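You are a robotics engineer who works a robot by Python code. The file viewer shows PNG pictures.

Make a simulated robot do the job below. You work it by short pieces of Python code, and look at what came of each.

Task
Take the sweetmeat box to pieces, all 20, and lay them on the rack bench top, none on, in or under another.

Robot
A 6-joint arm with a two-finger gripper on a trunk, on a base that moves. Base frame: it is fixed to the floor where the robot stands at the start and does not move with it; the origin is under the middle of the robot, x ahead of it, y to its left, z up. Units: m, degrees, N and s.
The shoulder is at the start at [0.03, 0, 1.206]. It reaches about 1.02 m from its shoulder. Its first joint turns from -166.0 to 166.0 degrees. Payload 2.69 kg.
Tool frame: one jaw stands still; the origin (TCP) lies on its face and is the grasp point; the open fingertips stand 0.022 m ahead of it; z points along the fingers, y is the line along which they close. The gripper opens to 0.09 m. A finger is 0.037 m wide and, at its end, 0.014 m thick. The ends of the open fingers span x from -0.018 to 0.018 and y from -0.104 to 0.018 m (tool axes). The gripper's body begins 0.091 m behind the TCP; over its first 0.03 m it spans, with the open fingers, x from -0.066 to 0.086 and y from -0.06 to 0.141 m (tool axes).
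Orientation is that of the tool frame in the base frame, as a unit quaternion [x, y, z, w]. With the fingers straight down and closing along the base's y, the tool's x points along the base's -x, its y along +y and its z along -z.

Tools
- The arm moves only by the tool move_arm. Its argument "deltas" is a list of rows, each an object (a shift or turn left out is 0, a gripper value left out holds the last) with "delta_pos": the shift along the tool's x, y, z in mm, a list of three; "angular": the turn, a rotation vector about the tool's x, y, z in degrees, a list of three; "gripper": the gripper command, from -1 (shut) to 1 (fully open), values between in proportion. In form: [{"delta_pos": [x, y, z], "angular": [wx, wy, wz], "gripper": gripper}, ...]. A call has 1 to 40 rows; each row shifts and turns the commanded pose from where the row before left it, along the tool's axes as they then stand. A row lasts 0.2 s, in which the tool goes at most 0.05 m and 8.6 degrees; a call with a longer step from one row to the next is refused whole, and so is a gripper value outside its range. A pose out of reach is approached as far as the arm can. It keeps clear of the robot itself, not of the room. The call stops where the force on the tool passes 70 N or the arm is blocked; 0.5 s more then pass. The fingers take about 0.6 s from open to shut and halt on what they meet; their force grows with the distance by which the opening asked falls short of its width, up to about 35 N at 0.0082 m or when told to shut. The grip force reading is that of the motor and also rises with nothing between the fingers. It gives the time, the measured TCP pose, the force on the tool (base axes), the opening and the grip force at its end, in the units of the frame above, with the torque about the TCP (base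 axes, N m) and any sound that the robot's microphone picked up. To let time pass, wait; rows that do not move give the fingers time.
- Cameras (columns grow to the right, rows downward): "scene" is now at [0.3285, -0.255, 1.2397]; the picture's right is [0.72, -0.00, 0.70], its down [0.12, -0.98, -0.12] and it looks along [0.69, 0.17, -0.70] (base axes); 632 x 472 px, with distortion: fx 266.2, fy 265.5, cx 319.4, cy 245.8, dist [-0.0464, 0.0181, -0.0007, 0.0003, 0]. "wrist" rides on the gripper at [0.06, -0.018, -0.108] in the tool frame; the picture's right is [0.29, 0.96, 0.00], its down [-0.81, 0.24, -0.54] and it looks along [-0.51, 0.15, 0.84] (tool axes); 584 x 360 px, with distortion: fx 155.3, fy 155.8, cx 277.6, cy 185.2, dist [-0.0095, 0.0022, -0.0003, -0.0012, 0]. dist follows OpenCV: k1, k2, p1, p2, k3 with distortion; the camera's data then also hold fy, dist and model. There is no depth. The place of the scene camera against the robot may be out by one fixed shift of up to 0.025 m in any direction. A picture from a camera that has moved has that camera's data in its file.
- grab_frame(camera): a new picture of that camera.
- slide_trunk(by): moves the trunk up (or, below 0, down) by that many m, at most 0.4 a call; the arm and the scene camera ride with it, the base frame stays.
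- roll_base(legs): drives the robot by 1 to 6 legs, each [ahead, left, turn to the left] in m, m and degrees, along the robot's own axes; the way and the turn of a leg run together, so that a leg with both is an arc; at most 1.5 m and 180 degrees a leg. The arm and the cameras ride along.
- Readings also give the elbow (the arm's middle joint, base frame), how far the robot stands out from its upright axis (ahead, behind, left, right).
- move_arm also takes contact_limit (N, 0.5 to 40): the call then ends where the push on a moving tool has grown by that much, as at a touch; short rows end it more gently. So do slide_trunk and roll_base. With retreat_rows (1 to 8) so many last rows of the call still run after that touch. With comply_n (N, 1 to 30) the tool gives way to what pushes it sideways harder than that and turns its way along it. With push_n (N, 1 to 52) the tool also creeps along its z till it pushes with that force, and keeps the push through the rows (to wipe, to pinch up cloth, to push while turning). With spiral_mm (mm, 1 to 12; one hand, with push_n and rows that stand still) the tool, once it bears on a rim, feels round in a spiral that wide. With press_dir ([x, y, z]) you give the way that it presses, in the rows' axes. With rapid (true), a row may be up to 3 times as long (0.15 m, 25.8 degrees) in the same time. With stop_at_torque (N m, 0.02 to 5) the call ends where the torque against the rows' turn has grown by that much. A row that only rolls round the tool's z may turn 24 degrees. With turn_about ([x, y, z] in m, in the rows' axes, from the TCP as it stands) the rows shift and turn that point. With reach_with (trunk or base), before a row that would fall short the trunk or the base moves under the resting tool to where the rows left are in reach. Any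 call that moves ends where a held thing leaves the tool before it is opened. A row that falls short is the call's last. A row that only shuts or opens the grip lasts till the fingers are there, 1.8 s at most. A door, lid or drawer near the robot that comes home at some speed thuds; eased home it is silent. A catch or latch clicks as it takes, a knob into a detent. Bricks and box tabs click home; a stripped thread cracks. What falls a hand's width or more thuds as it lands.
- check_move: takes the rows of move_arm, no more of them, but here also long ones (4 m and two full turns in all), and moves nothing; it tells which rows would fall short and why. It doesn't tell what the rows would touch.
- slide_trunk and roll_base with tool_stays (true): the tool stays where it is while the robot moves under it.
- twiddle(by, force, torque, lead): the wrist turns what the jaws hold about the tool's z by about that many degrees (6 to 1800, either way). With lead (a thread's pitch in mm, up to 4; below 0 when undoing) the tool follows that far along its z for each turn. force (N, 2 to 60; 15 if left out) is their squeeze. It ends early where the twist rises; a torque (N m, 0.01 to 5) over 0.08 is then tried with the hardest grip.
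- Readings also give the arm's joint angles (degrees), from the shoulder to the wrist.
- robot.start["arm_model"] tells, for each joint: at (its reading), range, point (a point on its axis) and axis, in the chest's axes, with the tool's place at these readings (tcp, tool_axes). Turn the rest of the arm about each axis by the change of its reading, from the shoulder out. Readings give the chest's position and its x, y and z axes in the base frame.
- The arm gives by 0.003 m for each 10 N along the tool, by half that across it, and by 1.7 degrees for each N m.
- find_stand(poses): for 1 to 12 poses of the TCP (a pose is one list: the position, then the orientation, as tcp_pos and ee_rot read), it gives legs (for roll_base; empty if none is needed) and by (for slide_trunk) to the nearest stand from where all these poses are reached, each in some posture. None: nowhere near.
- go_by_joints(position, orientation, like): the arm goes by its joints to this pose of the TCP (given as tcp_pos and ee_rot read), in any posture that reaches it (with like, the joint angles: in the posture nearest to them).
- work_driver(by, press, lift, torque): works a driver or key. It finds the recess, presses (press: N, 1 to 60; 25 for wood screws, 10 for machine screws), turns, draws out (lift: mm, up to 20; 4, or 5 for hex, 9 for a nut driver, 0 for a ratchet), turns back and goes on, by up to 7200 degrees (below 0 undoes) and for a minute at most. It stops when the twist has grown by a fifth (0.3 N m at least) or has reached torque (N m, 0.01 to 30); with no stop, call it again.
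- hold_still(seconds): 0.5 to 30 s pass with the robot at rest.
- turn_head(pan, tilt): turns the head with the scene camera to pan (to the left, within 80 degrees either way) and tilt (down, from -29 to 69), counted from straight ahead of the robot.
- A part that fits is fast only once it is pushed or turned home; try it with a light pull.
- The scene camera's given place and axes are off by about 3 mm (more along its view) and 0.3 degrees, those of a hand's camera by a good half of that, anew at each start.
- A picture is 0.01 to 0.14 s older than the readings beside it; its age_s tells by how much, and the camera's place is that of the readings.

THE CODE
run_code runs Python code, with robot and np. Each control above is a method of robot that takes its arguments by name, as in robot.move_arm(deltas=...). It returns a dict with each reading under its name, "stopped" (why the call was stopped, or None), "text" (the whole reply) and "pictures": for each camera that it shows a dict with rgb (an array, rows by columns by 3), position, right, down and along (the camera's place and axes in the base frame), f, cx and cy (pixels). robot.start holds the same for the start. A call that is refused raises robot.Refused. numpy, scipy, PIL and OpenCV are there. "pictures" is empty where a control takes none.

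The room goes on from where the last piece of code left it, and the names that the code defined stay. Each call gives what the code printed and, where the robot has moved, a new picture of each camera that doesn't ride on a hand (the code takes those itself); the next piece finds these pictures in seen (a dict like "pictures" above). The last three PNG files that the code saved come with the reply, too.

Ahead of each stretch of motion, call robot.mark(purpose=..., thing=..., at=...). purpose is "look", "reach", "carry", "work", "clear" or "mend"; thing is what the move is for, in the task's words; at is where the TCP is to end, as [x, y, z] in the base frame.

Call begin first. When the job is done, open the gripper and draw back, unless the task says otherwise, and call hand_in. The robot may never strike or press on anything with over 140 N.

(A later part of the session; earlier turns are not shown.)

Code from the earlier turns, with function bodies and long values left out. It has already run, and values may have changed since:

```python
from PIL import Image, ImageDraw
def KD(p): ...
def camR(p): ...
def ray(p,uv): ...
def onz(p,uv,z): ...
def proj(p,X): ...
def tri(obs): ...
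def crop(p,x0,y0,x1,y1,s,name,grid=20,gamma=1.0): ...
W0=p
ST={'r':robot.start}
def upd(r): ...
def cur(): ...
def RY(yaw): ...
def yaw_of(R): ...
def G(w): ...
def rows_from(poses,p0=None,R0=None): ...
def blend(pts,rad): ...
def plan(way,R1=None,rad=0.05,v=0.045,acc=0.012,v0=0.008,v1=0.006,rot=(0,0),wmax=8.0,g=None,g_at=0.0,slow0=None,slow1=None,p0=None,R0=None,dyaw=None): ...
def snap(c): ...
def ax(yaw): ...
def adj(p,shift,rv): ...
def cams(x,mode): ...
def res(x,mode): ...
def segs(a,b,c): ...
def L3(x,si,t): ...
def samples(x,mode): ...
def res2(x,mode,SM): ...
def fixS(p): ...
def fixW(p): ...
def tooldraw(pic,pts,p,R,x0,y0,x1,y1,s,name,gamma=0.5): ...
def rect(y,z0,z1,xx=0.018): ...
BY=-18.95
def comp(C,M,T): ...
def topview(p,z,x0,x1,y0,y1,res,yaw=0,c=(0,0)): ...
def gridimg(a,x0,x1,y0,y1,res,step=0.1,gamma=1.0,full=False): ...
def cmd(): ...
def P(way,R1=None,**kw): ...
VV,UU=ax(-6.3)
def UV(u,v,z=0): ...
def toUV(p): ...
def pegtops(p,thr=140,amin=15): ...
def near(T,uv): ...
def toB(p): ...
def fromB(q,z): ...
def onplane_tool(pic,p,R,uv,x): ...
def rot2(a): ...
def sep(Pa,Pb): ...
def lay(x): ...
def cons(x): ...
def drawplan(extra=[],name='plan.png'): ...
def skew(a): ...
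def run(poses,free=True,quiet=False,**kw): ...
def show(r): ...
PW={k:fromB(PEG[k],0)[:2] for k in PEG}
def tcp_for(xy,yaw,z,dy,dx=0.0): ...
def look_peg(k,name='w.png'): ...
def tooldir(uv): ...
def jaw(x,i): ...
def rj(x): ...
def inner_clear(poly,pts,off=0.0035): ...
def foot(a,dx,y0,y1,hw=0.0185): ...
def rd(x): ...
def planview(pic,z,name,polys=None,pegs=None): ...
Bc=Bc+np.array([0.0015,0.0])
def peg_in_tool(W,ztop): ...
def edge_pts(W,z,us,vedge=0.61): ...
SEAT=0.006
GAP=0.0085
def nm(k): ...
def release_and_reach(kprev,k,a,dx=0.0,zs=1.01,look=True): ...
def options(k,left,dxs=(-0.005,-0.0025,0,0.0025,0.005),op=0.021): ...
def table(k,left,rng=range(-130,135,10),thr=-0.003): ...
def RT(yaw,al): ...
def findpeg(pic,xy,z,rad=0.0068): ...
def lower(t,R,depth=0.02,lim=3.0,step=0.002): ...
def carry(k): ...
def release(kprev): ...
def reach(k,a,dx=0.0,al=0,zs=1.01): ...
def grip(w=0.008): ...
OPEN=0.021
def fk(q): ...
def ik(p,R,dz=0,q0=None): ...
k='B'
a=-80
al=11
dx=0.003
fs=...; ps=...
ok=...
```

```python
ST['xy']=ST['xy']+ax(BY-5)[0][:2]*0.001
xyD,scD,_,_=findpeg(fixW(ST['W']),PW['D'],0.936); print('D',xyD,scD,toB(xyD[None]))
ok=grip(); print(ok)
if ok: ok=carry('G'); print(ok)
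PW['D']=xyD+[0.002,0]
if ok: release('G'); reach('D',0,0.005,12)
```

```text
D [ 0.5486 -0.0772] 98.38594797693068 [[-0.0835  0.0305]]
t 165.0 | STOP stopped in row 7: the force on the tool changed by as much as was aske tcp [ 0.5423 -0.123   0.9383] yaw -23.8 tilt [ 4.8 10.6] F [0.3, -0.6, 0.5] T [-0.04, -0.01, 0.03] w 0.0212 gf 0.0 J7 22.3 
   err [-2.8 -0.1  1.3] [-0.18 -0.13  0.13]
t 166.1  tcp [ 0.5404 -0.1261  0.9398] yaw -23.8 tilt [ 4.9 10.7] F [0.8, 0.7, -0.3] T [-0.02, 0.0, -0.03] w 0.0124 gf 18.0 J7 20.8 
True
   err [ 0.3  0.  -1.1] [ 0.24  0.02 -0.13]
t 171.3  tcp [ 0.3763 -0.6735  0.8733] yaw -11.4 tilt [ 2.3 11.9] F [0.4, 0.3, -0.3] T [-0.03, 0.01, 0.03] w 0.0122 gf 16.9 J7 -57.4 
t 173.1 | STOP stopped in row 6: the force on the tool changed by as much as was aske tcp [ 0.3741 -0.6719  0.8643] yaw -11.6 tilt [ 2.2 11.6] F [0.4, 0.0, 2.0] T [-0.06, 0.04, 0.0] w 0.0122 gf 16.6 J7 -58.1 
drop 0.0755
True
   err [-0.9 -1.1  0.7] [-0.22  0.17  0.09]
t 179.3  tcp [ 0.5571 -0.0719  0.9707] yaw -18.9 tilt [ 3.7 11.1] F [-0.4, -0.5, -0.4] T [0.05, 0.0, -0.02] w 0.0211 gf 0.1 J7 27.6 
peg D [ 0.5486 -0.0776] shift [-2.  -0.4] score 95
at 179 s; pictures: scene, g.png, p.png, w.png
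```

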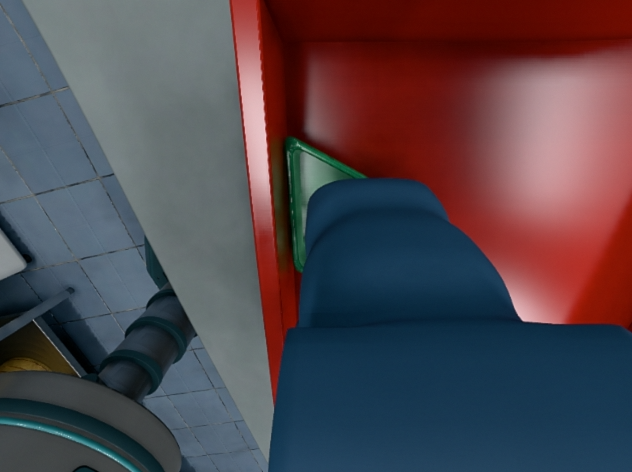

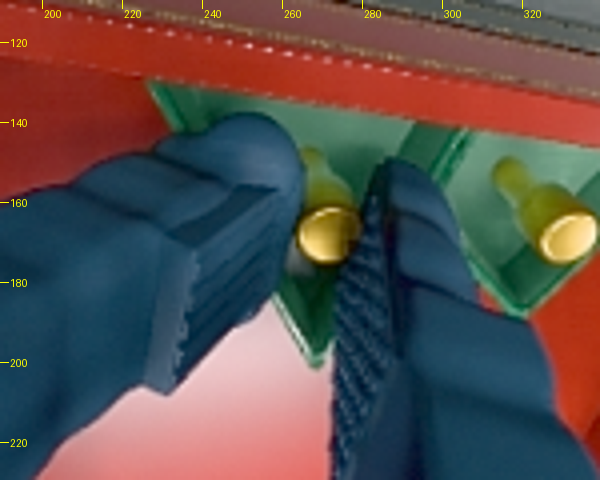

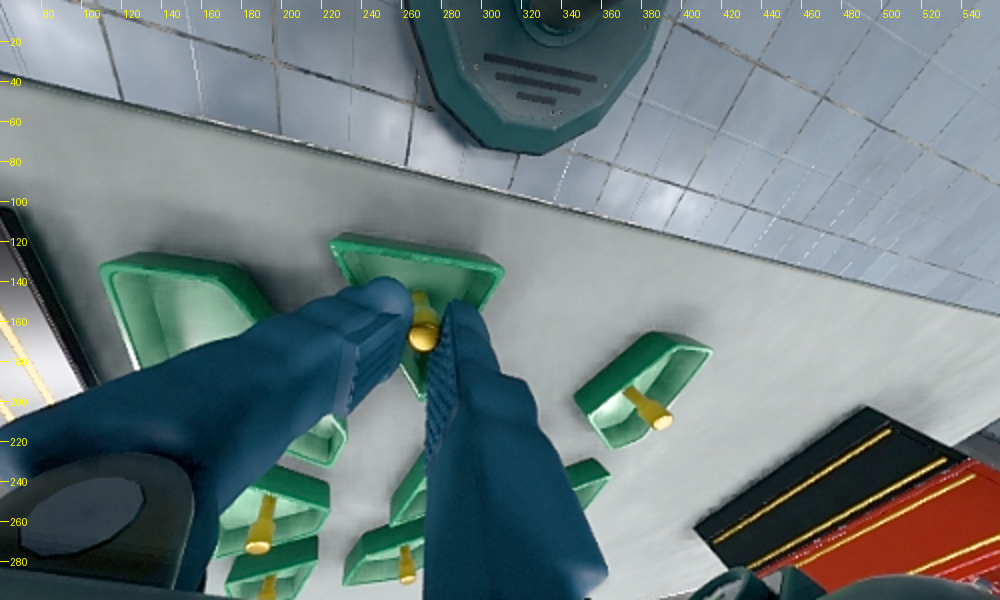

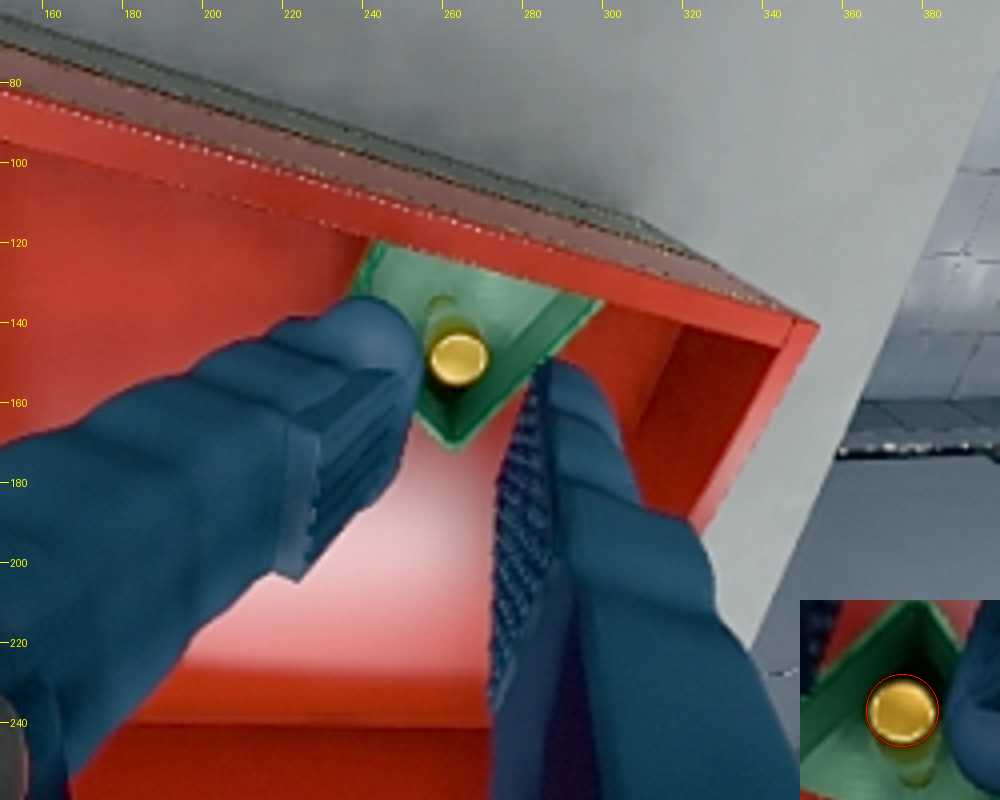

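```python
w_=fixW(ST['W']); rim=toB(onz(w_,[(243,119.5),(300,134)],0.9455)); pg=toB(ST['xy'][None])[0]; print(rim,pg)
dxD=float(np.clip(0.0185+0.004-(pg[0]-rim[:,0].max())-0.001,0.002,0.006)); print(dxD)
ST['next']=('D',0,dxD,12)
ok=grip(); print(ok)
if ok: ok=carry('D'); print(ok)
```

```text
[[-0.1069  0.0059]
 [-0.1076  0.0546]] [-0.0833  0.0301]
0.002
   err [-1.8  1.1 -0.2] [-0.22  0.17  0.09]
t 181.2  tcp [ 0.5524 -0.0695  0.9378] yaw -18.9 tilt [ 3.7 11.1] F [-0.1, 0.1, 1.2] T [0.0, -0.03, 0.06] w 0.0208 gf 0.1 J7 25.3 
   err [-0.1  2.3 -0.3] [-0.26 -0.07  0.18]
t 182.2  tcp [ 0.5532 -0.0706  0.9377] yaw -18.7 tilt [ 3.9 11. ] F [0.3, -0.3, 1.6] T [-0.11, 0.03, 0.02] w 0.0128 gf 20.5 J7 25.2 
True
   err [-0.6  2.   0.3] [-0.14  0.22 -0.13]
t 187.4  tcp [ 0.3782 -0.5814  0.8726] yaw -6.5 tilt [ 1.1 11.7] F [0.9, 0.7, -0.5] T [0.0, 0.03, -0.04] w 0.0125 gf 19.1 J7 -62.9 
t 189.0 | STOP stopped in row 6: the force on the tool changed by as much as was aske tcp [ 0.3799 -0.5837  0.8658] yaw -6.6 tilt [ 1.2 11.7] F [-0.3, 0.3, 1.5] T [-0.03, 0.02, 0.02] w 0.0125 gf 18.9 J7 -63.7 
drop 0.0719
True
at 189 s; pictures: scene, g.png, p.png
```

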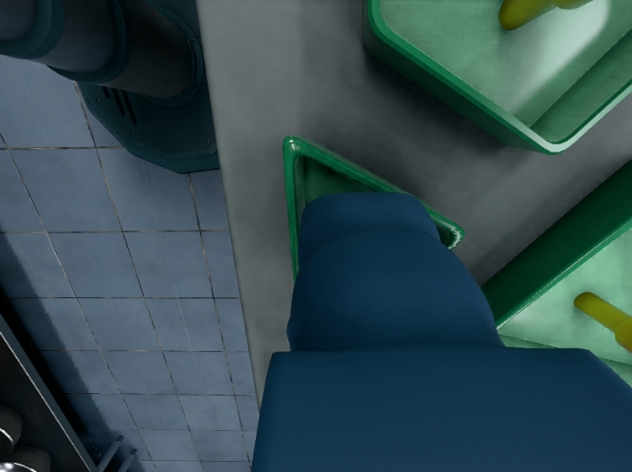

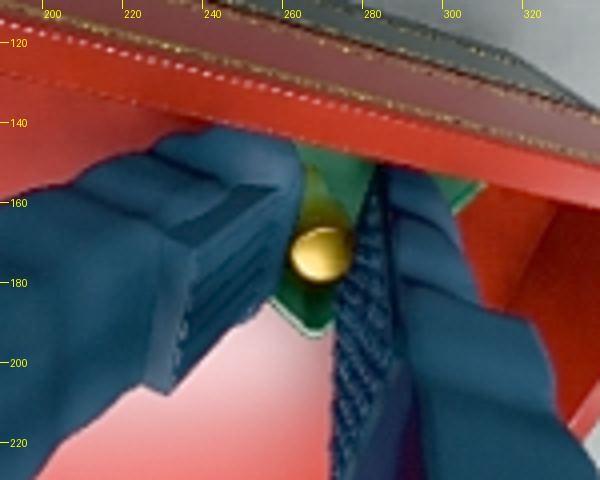

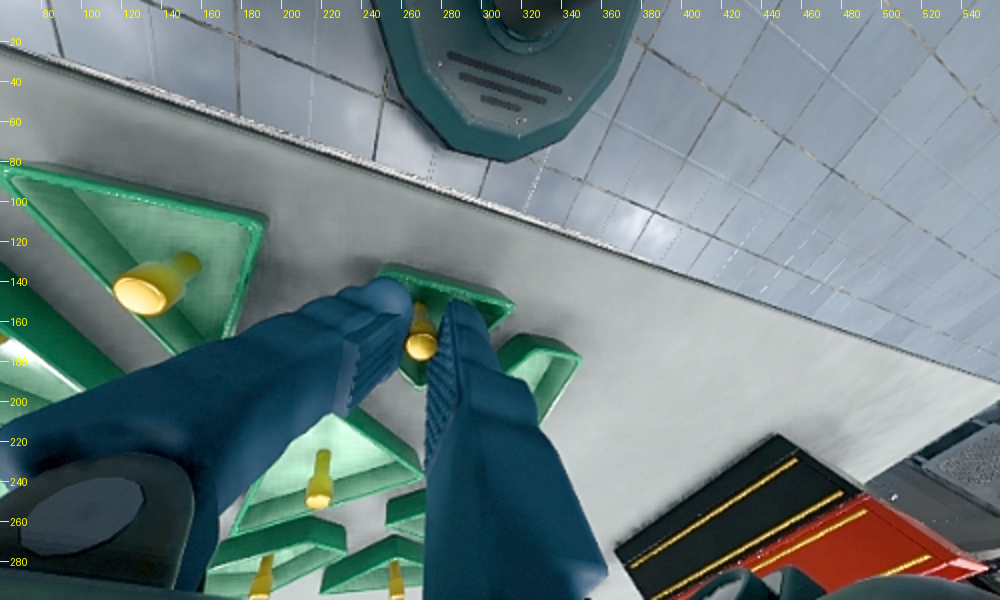

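```python
W=ST['Wp']; w_=fixW(W)
im=crop(W,350,190,584,320,5,'w.png',gamma=0.5); d=ImageDraw.Draw(im)
for cxy in ((-0.113,-0.113),(0.113,-0.113),(-0.113,0.113)):
    for z in (0.822,0.828,0.886,0.9455):
        u,v_=proj(w_,fromB(cxy,z))[0]; X,Y=(u-350+.5)*5,(v_-190+.5)*5; d.ellipse([X-3,Y-3,X+3,Y+3],outline=(0,255,255))
im.save('w.png')
```

```text
at 189 s; pictures: w.png
```

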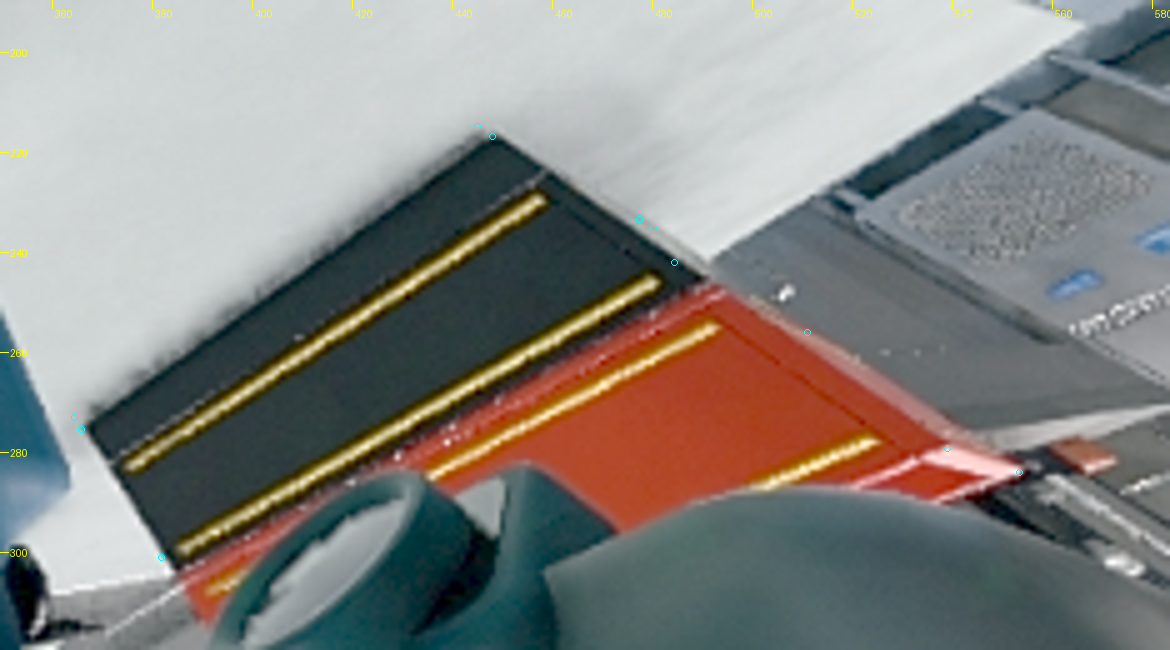

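```python
release('D')
yaw=BY+90; p1=cmd()[0]
t=fromB((-0.118,0.0),0.985)
robot.mark(purpose='reach',thing='red tier of the sweetmeat box',at=[float(x) for x in fromB((-0.1145,0.0),0.918)])
zs=1.02
ps=P([np.array([p1[0],p1[1],zs]),np.array([t[0],t[1],zs+0.01]),t],RY(yaw),rad=[(zs-p1[2]-0.03,0.13),(0.08,0.035)],rot=(0.035,0.02),v0=0.008,v1=0.005,dyaw=yaw-ST['yawp'],g=G(0.026),g_at=0.06)
print(robot.check_move(deltas=rows_from(ps,*cmd()))['text'])
r=run(ps)
Wt=snap('wrist'); St=snap('scene')
crop(Wt,100,0,420,260,4,'w.png',gamma=0.7)
BB3=(-0.15,0.15,-0.15,0.15,0.0003)
gridimg(topview(fixW(Wt),0.9455,*BB3,yaw=BY,c=Bc),*BB3,step=0.02,gamma=0.7).save('a.png')
gridimg(topview(fixS(St),0.9455,*BB3,yaw=BY,c=Bc),*BB3,step=0.02,gamma=0.7).save('b.png')
```

```text
every row is in reach
   err [ 1.7 -0.3  3.1] [-0.07  0.09 -0.01]
t 194.5  tcp [ 0.5077 -0.0952  0.9881] yaw 71.0 tilt [-0.1 -0.1] F [-0.2, 0.0, 0.8] T [-0.01, -0.03, 0.02] w 0.0261 gf 0.0 J7 -42.0
at 195 s; pictures: scene, w.png, a.png, b.png
```

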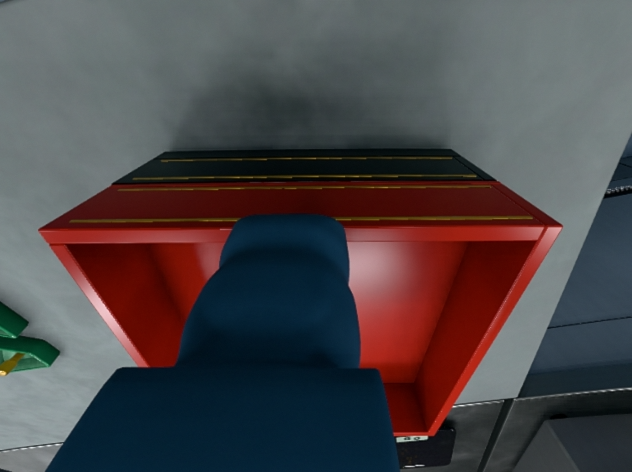

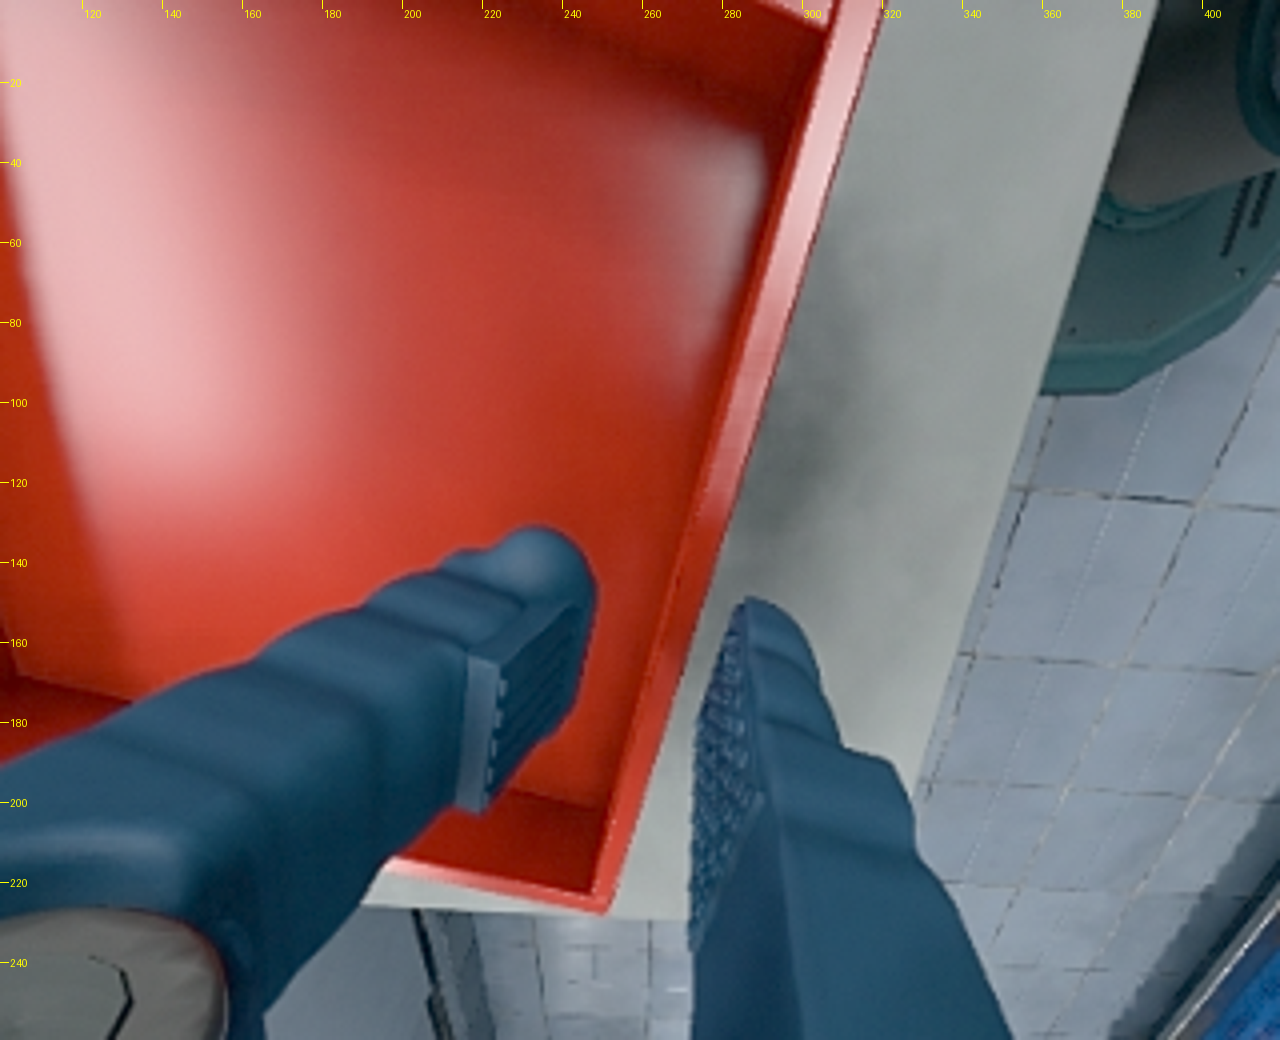

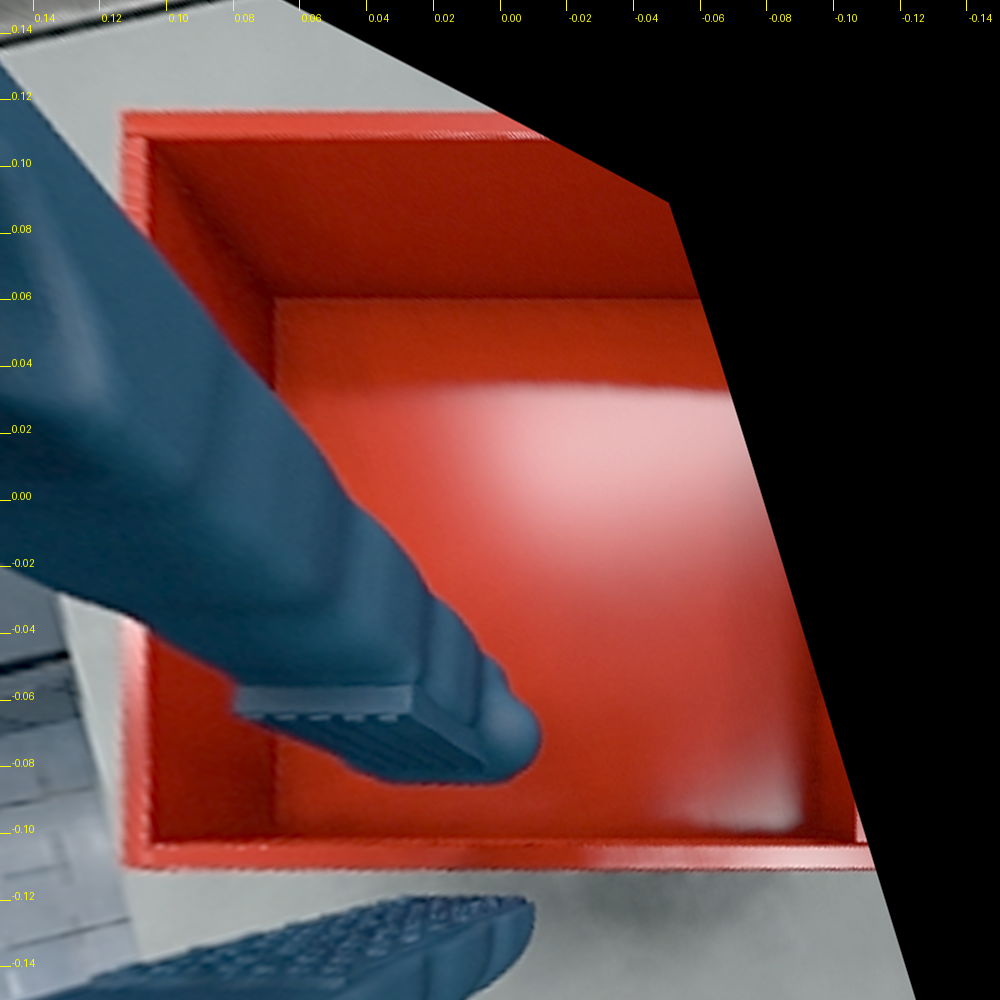

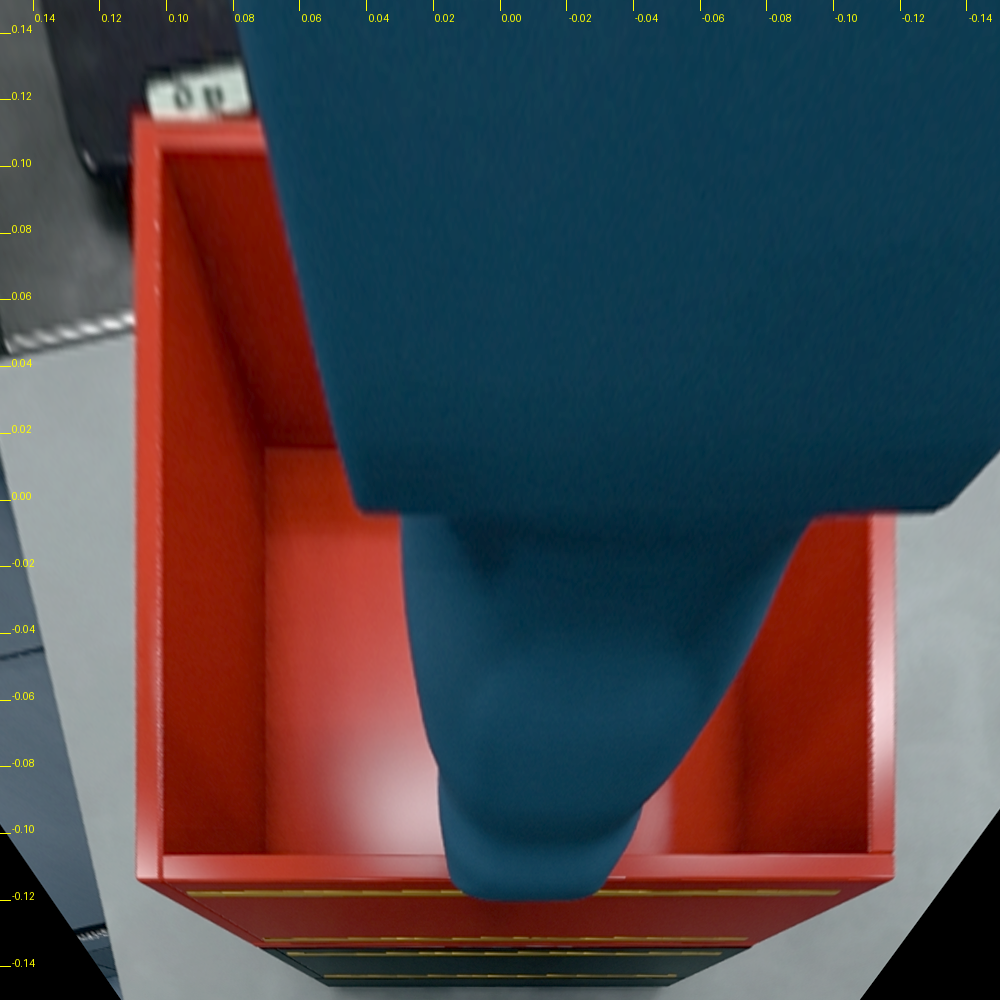

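```python
yaw=BY+90; R=RY(yaw)
t=fromB((-0.1145,0.0),0.919)
robot.mark(purpose='reach',thing='red tier of the sweetmeat box',at=[float(x) for x in t])
r=run(P([t+[0,0,0.05],t],R,rad=0.01,v=0.008,v0=0.005,v1=0.004),contact_limit=4)
W=snap('wrist'); w_=fixW(W)
if not r['stopped']:
    t2=fromB((-0.1108,0.0),0.919)
    r=run([(t2,R,G(0.012)),(t2,R,-1.0),(t2,R,-1.0)],free=False)
    print(toB(cur()[0]))
Wt2=snap('wrist'); St2=snap('scene'); Mt2=cur()
crop(Wt2,0,0,584,360,2,'w.png',gamma=0.7)
```

```text
err [ 0.5 -1.3 -2.6] [-0.07  0.09 -0.01]
t 197.7  tcp [ 0.5098 -0.0973  0.9164] yaw 71.0 tilt [-0.1 -0.1] F [-0.3, 0.1, 0.4] T [-0.02, 0.01, -0.04] w 0.0261 gf 0.1 J7 -42.3 
   err [-2.   1.8 -2.5] [-0.16  0.03  0.15]
t 198.9  tcp [ 0.5108 -0.0954  0.9165] yaw 71.2 tilt [-0.  -0.2] F [-5.6, 1.0, 0.8] T [0.02, -0.15, 0.0] w 0.0079 gf 34.7 J7 -42.1 {'mean force': [-5.37, 1.09, 1.17]}
[[-0.1133  0.0011]]
at 199 s; pictures: scene, w.png
```

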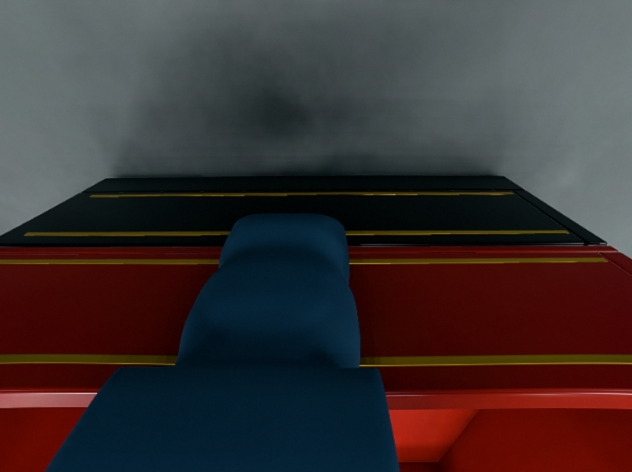

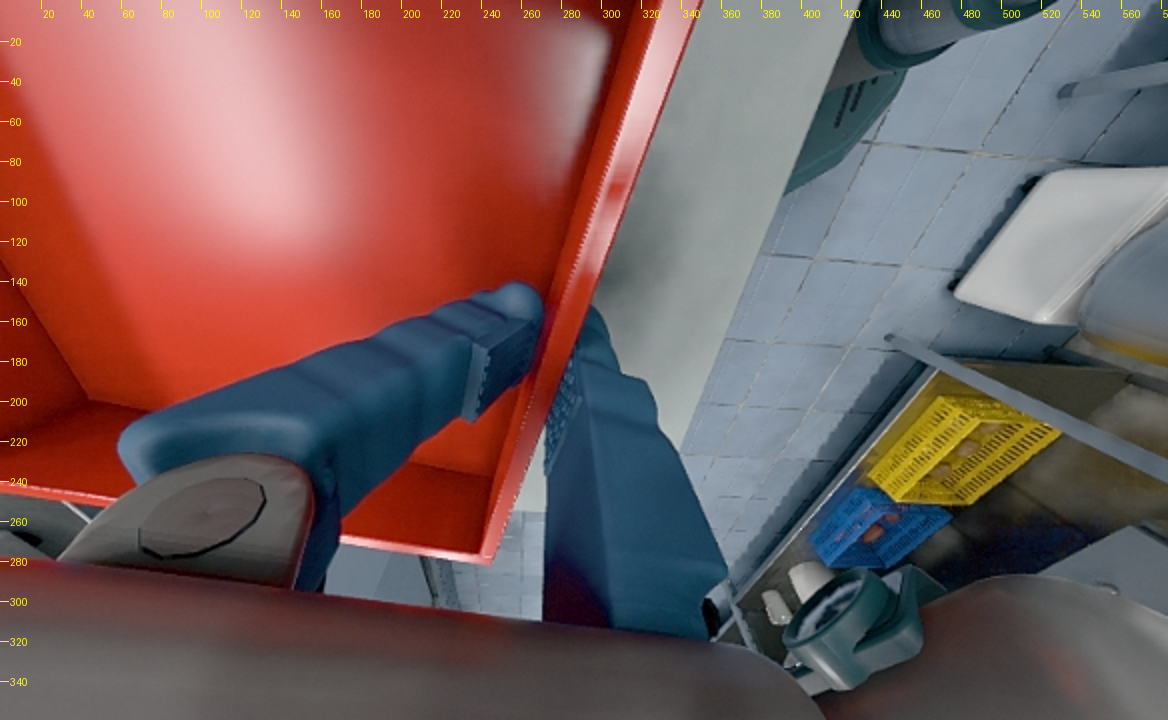

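```python
TSPOT=UV(0.85,0.478)
tplace=TSPOT-VV*0.113+np.array([0,0,0.855])
robot.mark(purpose='carry',thing='red tier of the sweetmeat box',at=[float(x) for x in tplace])
p0=cmd()[0]; e1=ax(BY)[0]
r=run(P([p0-e1*0.002+[0,0,0.002],p0-e1*0.002+[0,0,0.034]],R,rad=0.001,v=0.008,v0=0.002,v1=0.003,acc=0.002),free=False)
Wt3=snap('wrist'); St3=snap('scene')
crop(Wt3,0,0,584,360,2,'w.png',gamma=0.7)
```

```text
err [-1.   2.3 -2.5] [-0.17  0.44 -0.01]
t 200.8  tcp [ 0.5099 -0.0943  0.9505] yaw 71.0 tilt [-0.4 -0.2] F [-0.1, 0.3, -3.2] T [0.2, 0.44, 0.03] w 0.0079 gf 34.5 J7 -42.1
at 201 s; pictures: scene, w.png
```

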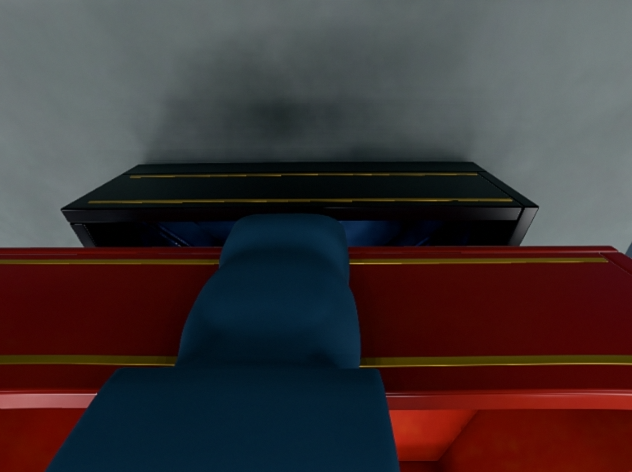

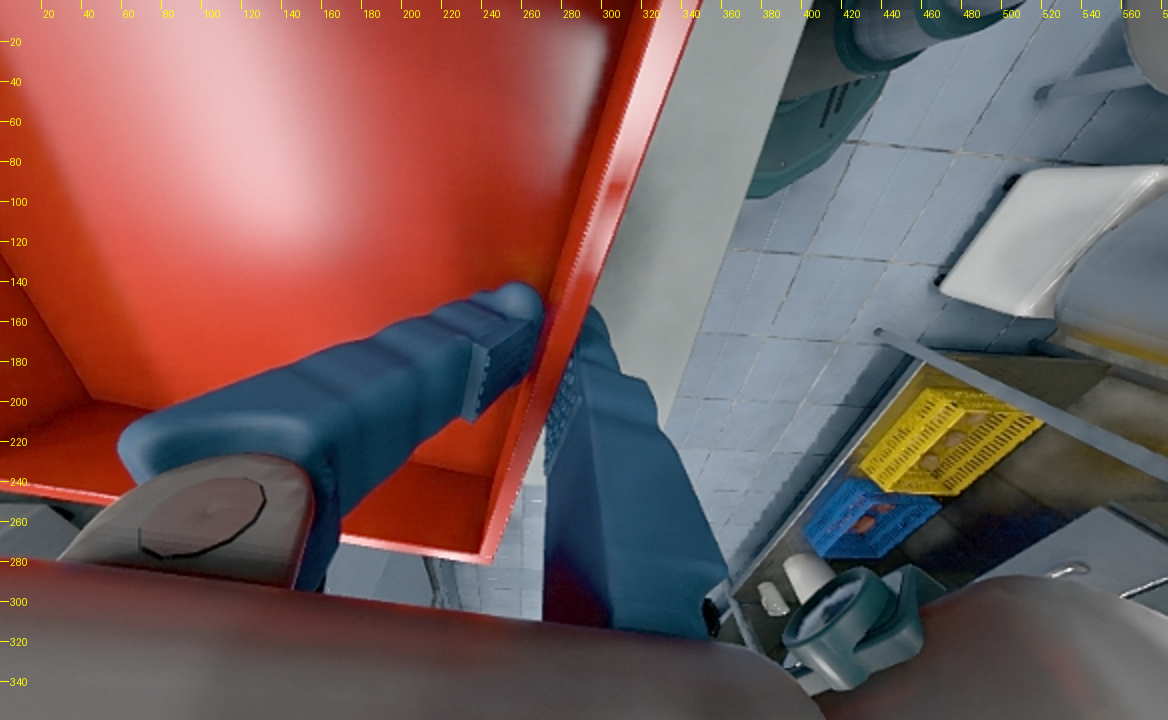

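```python
p0=cmd()[0]; top=np.array([tplace[0],tplace[1],0.985])
ps=P([np.array([p0[0],p0[1],0.985]),top],RY(83.7),rad=[(0.03,0.06)],rot=(0.03,0.02),v=0.035,acc=0.006,v0=0.004,v1=0.004)
print(len(ps),robot.check_move(deltas=rows_from(ps,*cmd()))['text'])
r=run(ps)
Wt4=snap('wrist'); St4=snap('scene')
crop(Wt4,0,0,584,360,2,'w.png',gamma=0.7)
```

```text
24 every row is in reach
   err [-1.1 -0.5  0.3] [0.02 0.32 0.14]
t 206.1  tcp [ 0.6774 -0.7274  0.9853] yaw 83.8 tilt [-0.3  0. ] F [-0.9, 0.6, -5.1] T [0.04, 0.43, 0.01] w 0.0079 gf 34.7 J7 -115.1
at 206 s; pictures: scene, w.png
```

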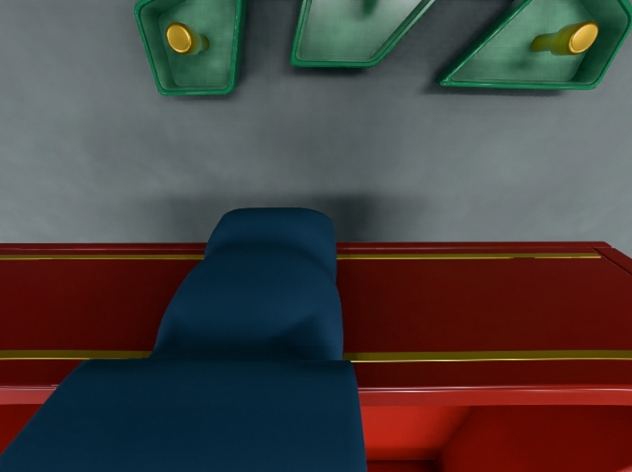

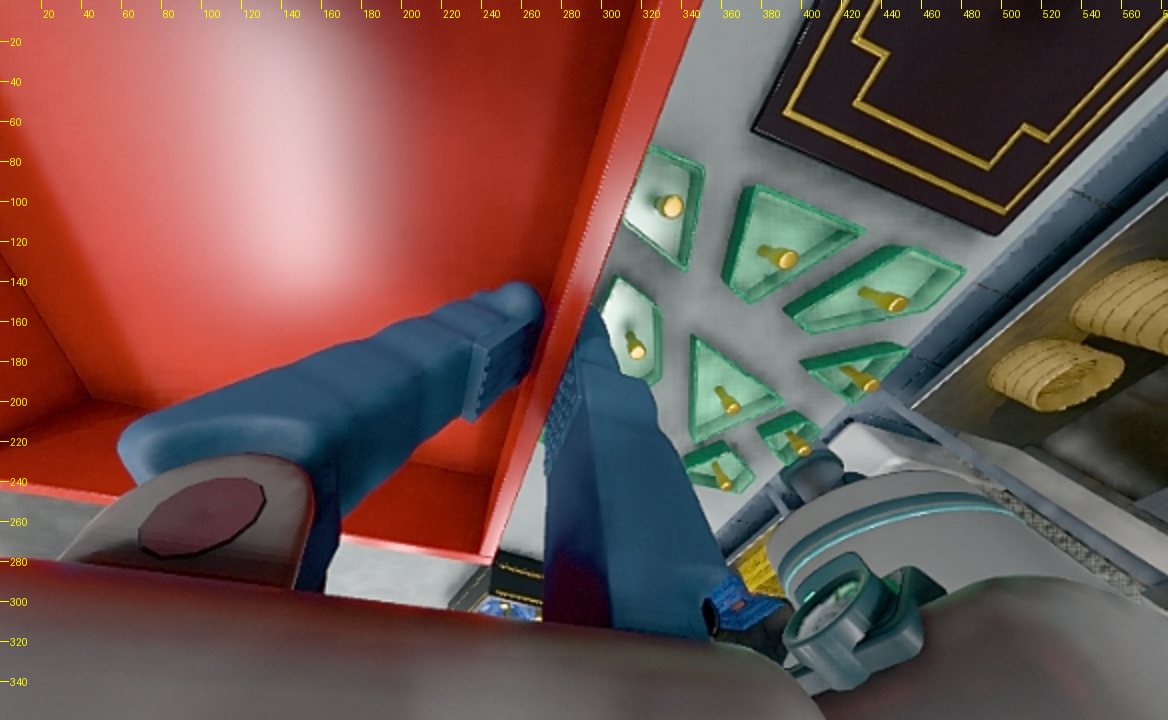

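```python
print('J,F,C far edges',[np.round(toUV(q),3) for q in onz(fixS(St4),[(165,95),(230,95),(295,67),(370,67),(442,85),(590,88)],0.844)], 'tcp',toUV(cur()[0]))
print('far edge',[np.round(toUV(q),3) for q in onz(fixW(W0),[(160,248),(200,257)],0.822)])
Mb=cur(); Cb=cmd()
r=upd(robot.slide_trunk(by=-0.11)); show(r); print(r['trunk travel left (down, up)'])
ST['C']=(Cb[0]+cur()[0]-Mb[0],Cb[1]); ST['Pk'][:3,:3]+=np.eye(3)*0.001**2
if not r['stopped'] and r['gripper_width']>0.006:
    r=lower(np.array([tplace[0],tplace[1],0.851]),RY(83.7),depth=0.009,lim=4.0,step=0.0022)
Wt5=snap('wrist'); St5=snap('scene')
crop(Wt5,0,0,584,360,2,'w.png',gamma=0.7)
```

```text
J,F,C far edges [array([0.944, 0.327]), array([0.901, 0.328]), array([0.858, 0.313]), array([0.812, 0.313]), array([0.765, 0.322]), array([0.669, 0.324])] tcp [0.8506 0.3639]
far edge [array([0.834, 0.632]), array([0.656, 0.629])]
t 207.9  tcp [ 0.6762 -0.729   0.8749] yaw 83.7 tilt [-0.1 -0.1] F [0.2, 0.4, -4.0] T [0.05, 0.49, -0.02] w 0.0079 gf 34.4 J7 -115.2 
[-0.165, 0.375]
t 211.0 | STOP stopped in row 13: the force on the tool changed by as much as was ask tcp [ 0.6771 -0.7255  0.851 ] yaw 83.8 tilt [ 0.2 -0.1] F [0.5, -1.0, -4.1] T [0.07, 0.43, -0.03] w 0.0079 gf 34.8 J7 -115.0
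at 211 s; pictures: scene, w.png
```

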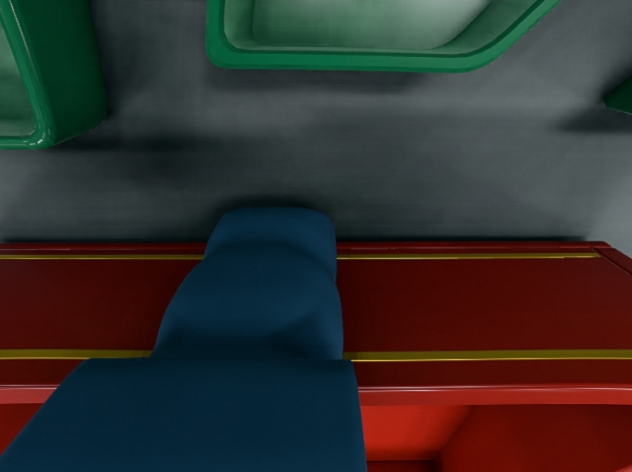

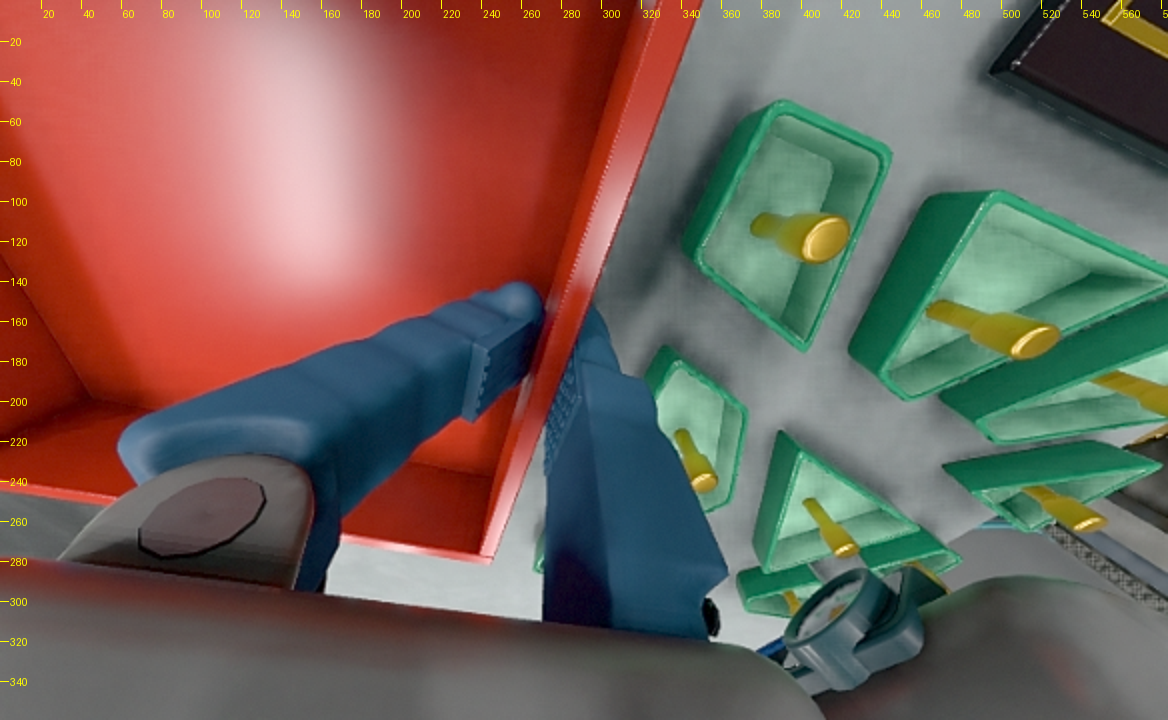

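```python
p0,R0=cmd(); e2=ax(83.7)[1]
r=run([(p0-[0,0,0.002],R0,None),(p0-[0,0,0.002],R0,None),(p0-[0,0,0.002],R0,None)],free=False)
if r['mean force'][2]>-3 or r['wrist_force'][2]>-3:
    robot.mark(purpose='clear',thing='red tier of the sweetmeat box',at=[float(x) for x in p0+[0,0,0.08]])
    p0=cmd()[0]
    r=run([(p0,R0,G(0.023)),(p0+e2*0.003,R0,None)],free=False)
    p1=cmd()[0]; hov=np.array([0.683,-0.125,1.03])
    robot.mark(purpose='reach',thing='dish of the dark tier',at=[float(x) for x in hov])
    ps=P([np.array([p1[0],p1[1],1.03]),hov],RY(BY),rad=[(0.11,0.2)],rot=(0.075,0.0),v0=0.006,dyaw=BY-83.7,g=G(OPEN),g_at=0.1)
    print(robot.check_move(deltas=rows_from(ps,*cmd()))['text'])
    r=run(ps); ST['yawp']=BY
    Wa2=snap('wrist'); Sa2=snap('scene')
    crop(Wa2,120,0,440,240,4,'w.png',gamma=0.7); crop(Sa2,0,0,632,472,2,'s.png',gamma=0.7)
```

```text
err [1.2 0.9 2. ] [-0.09 -0.24  0.14]
t 211.7  tcp [ 0.6797 -0.726   0.851 ] yaw 83.8 tilt [ 0.2 -0.1] F [-0.7, 0.0, 0.2] T [-0.27, 0.2, -0.08] w 0.0079 gf 34.9 J7 -115.0 {'mean force': [-0.57, -0.27, -1.63]}
   err [0.2 3.1 0.1] [-0.09 -0.24  0.14]
t 213.8  tcp [ 0.6757 -0.7235  0.8491] yaw 83.8 tilt [ 0.2 -0.1] F [-0.6, -0.4, -0.9] T [-0.02, -0.01, -0.01] w 0.0235 gf 0.0 J7 -115.0 
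every row is in reach
   err [1.  2.6 0.1] [-0.09  0.13 -0.05]
t 218.9  tcp [ 0.684  -0.1224  1.0301] yaw -19.0 tilt [-0.1 -0.1] F [-0.1, 0.6, -0.7] T [0.0, -0.02, 0.02] w 0.0208 gf 0.1 J7 38.6
at 219 s; pictures: scene, w.png, s.png
```

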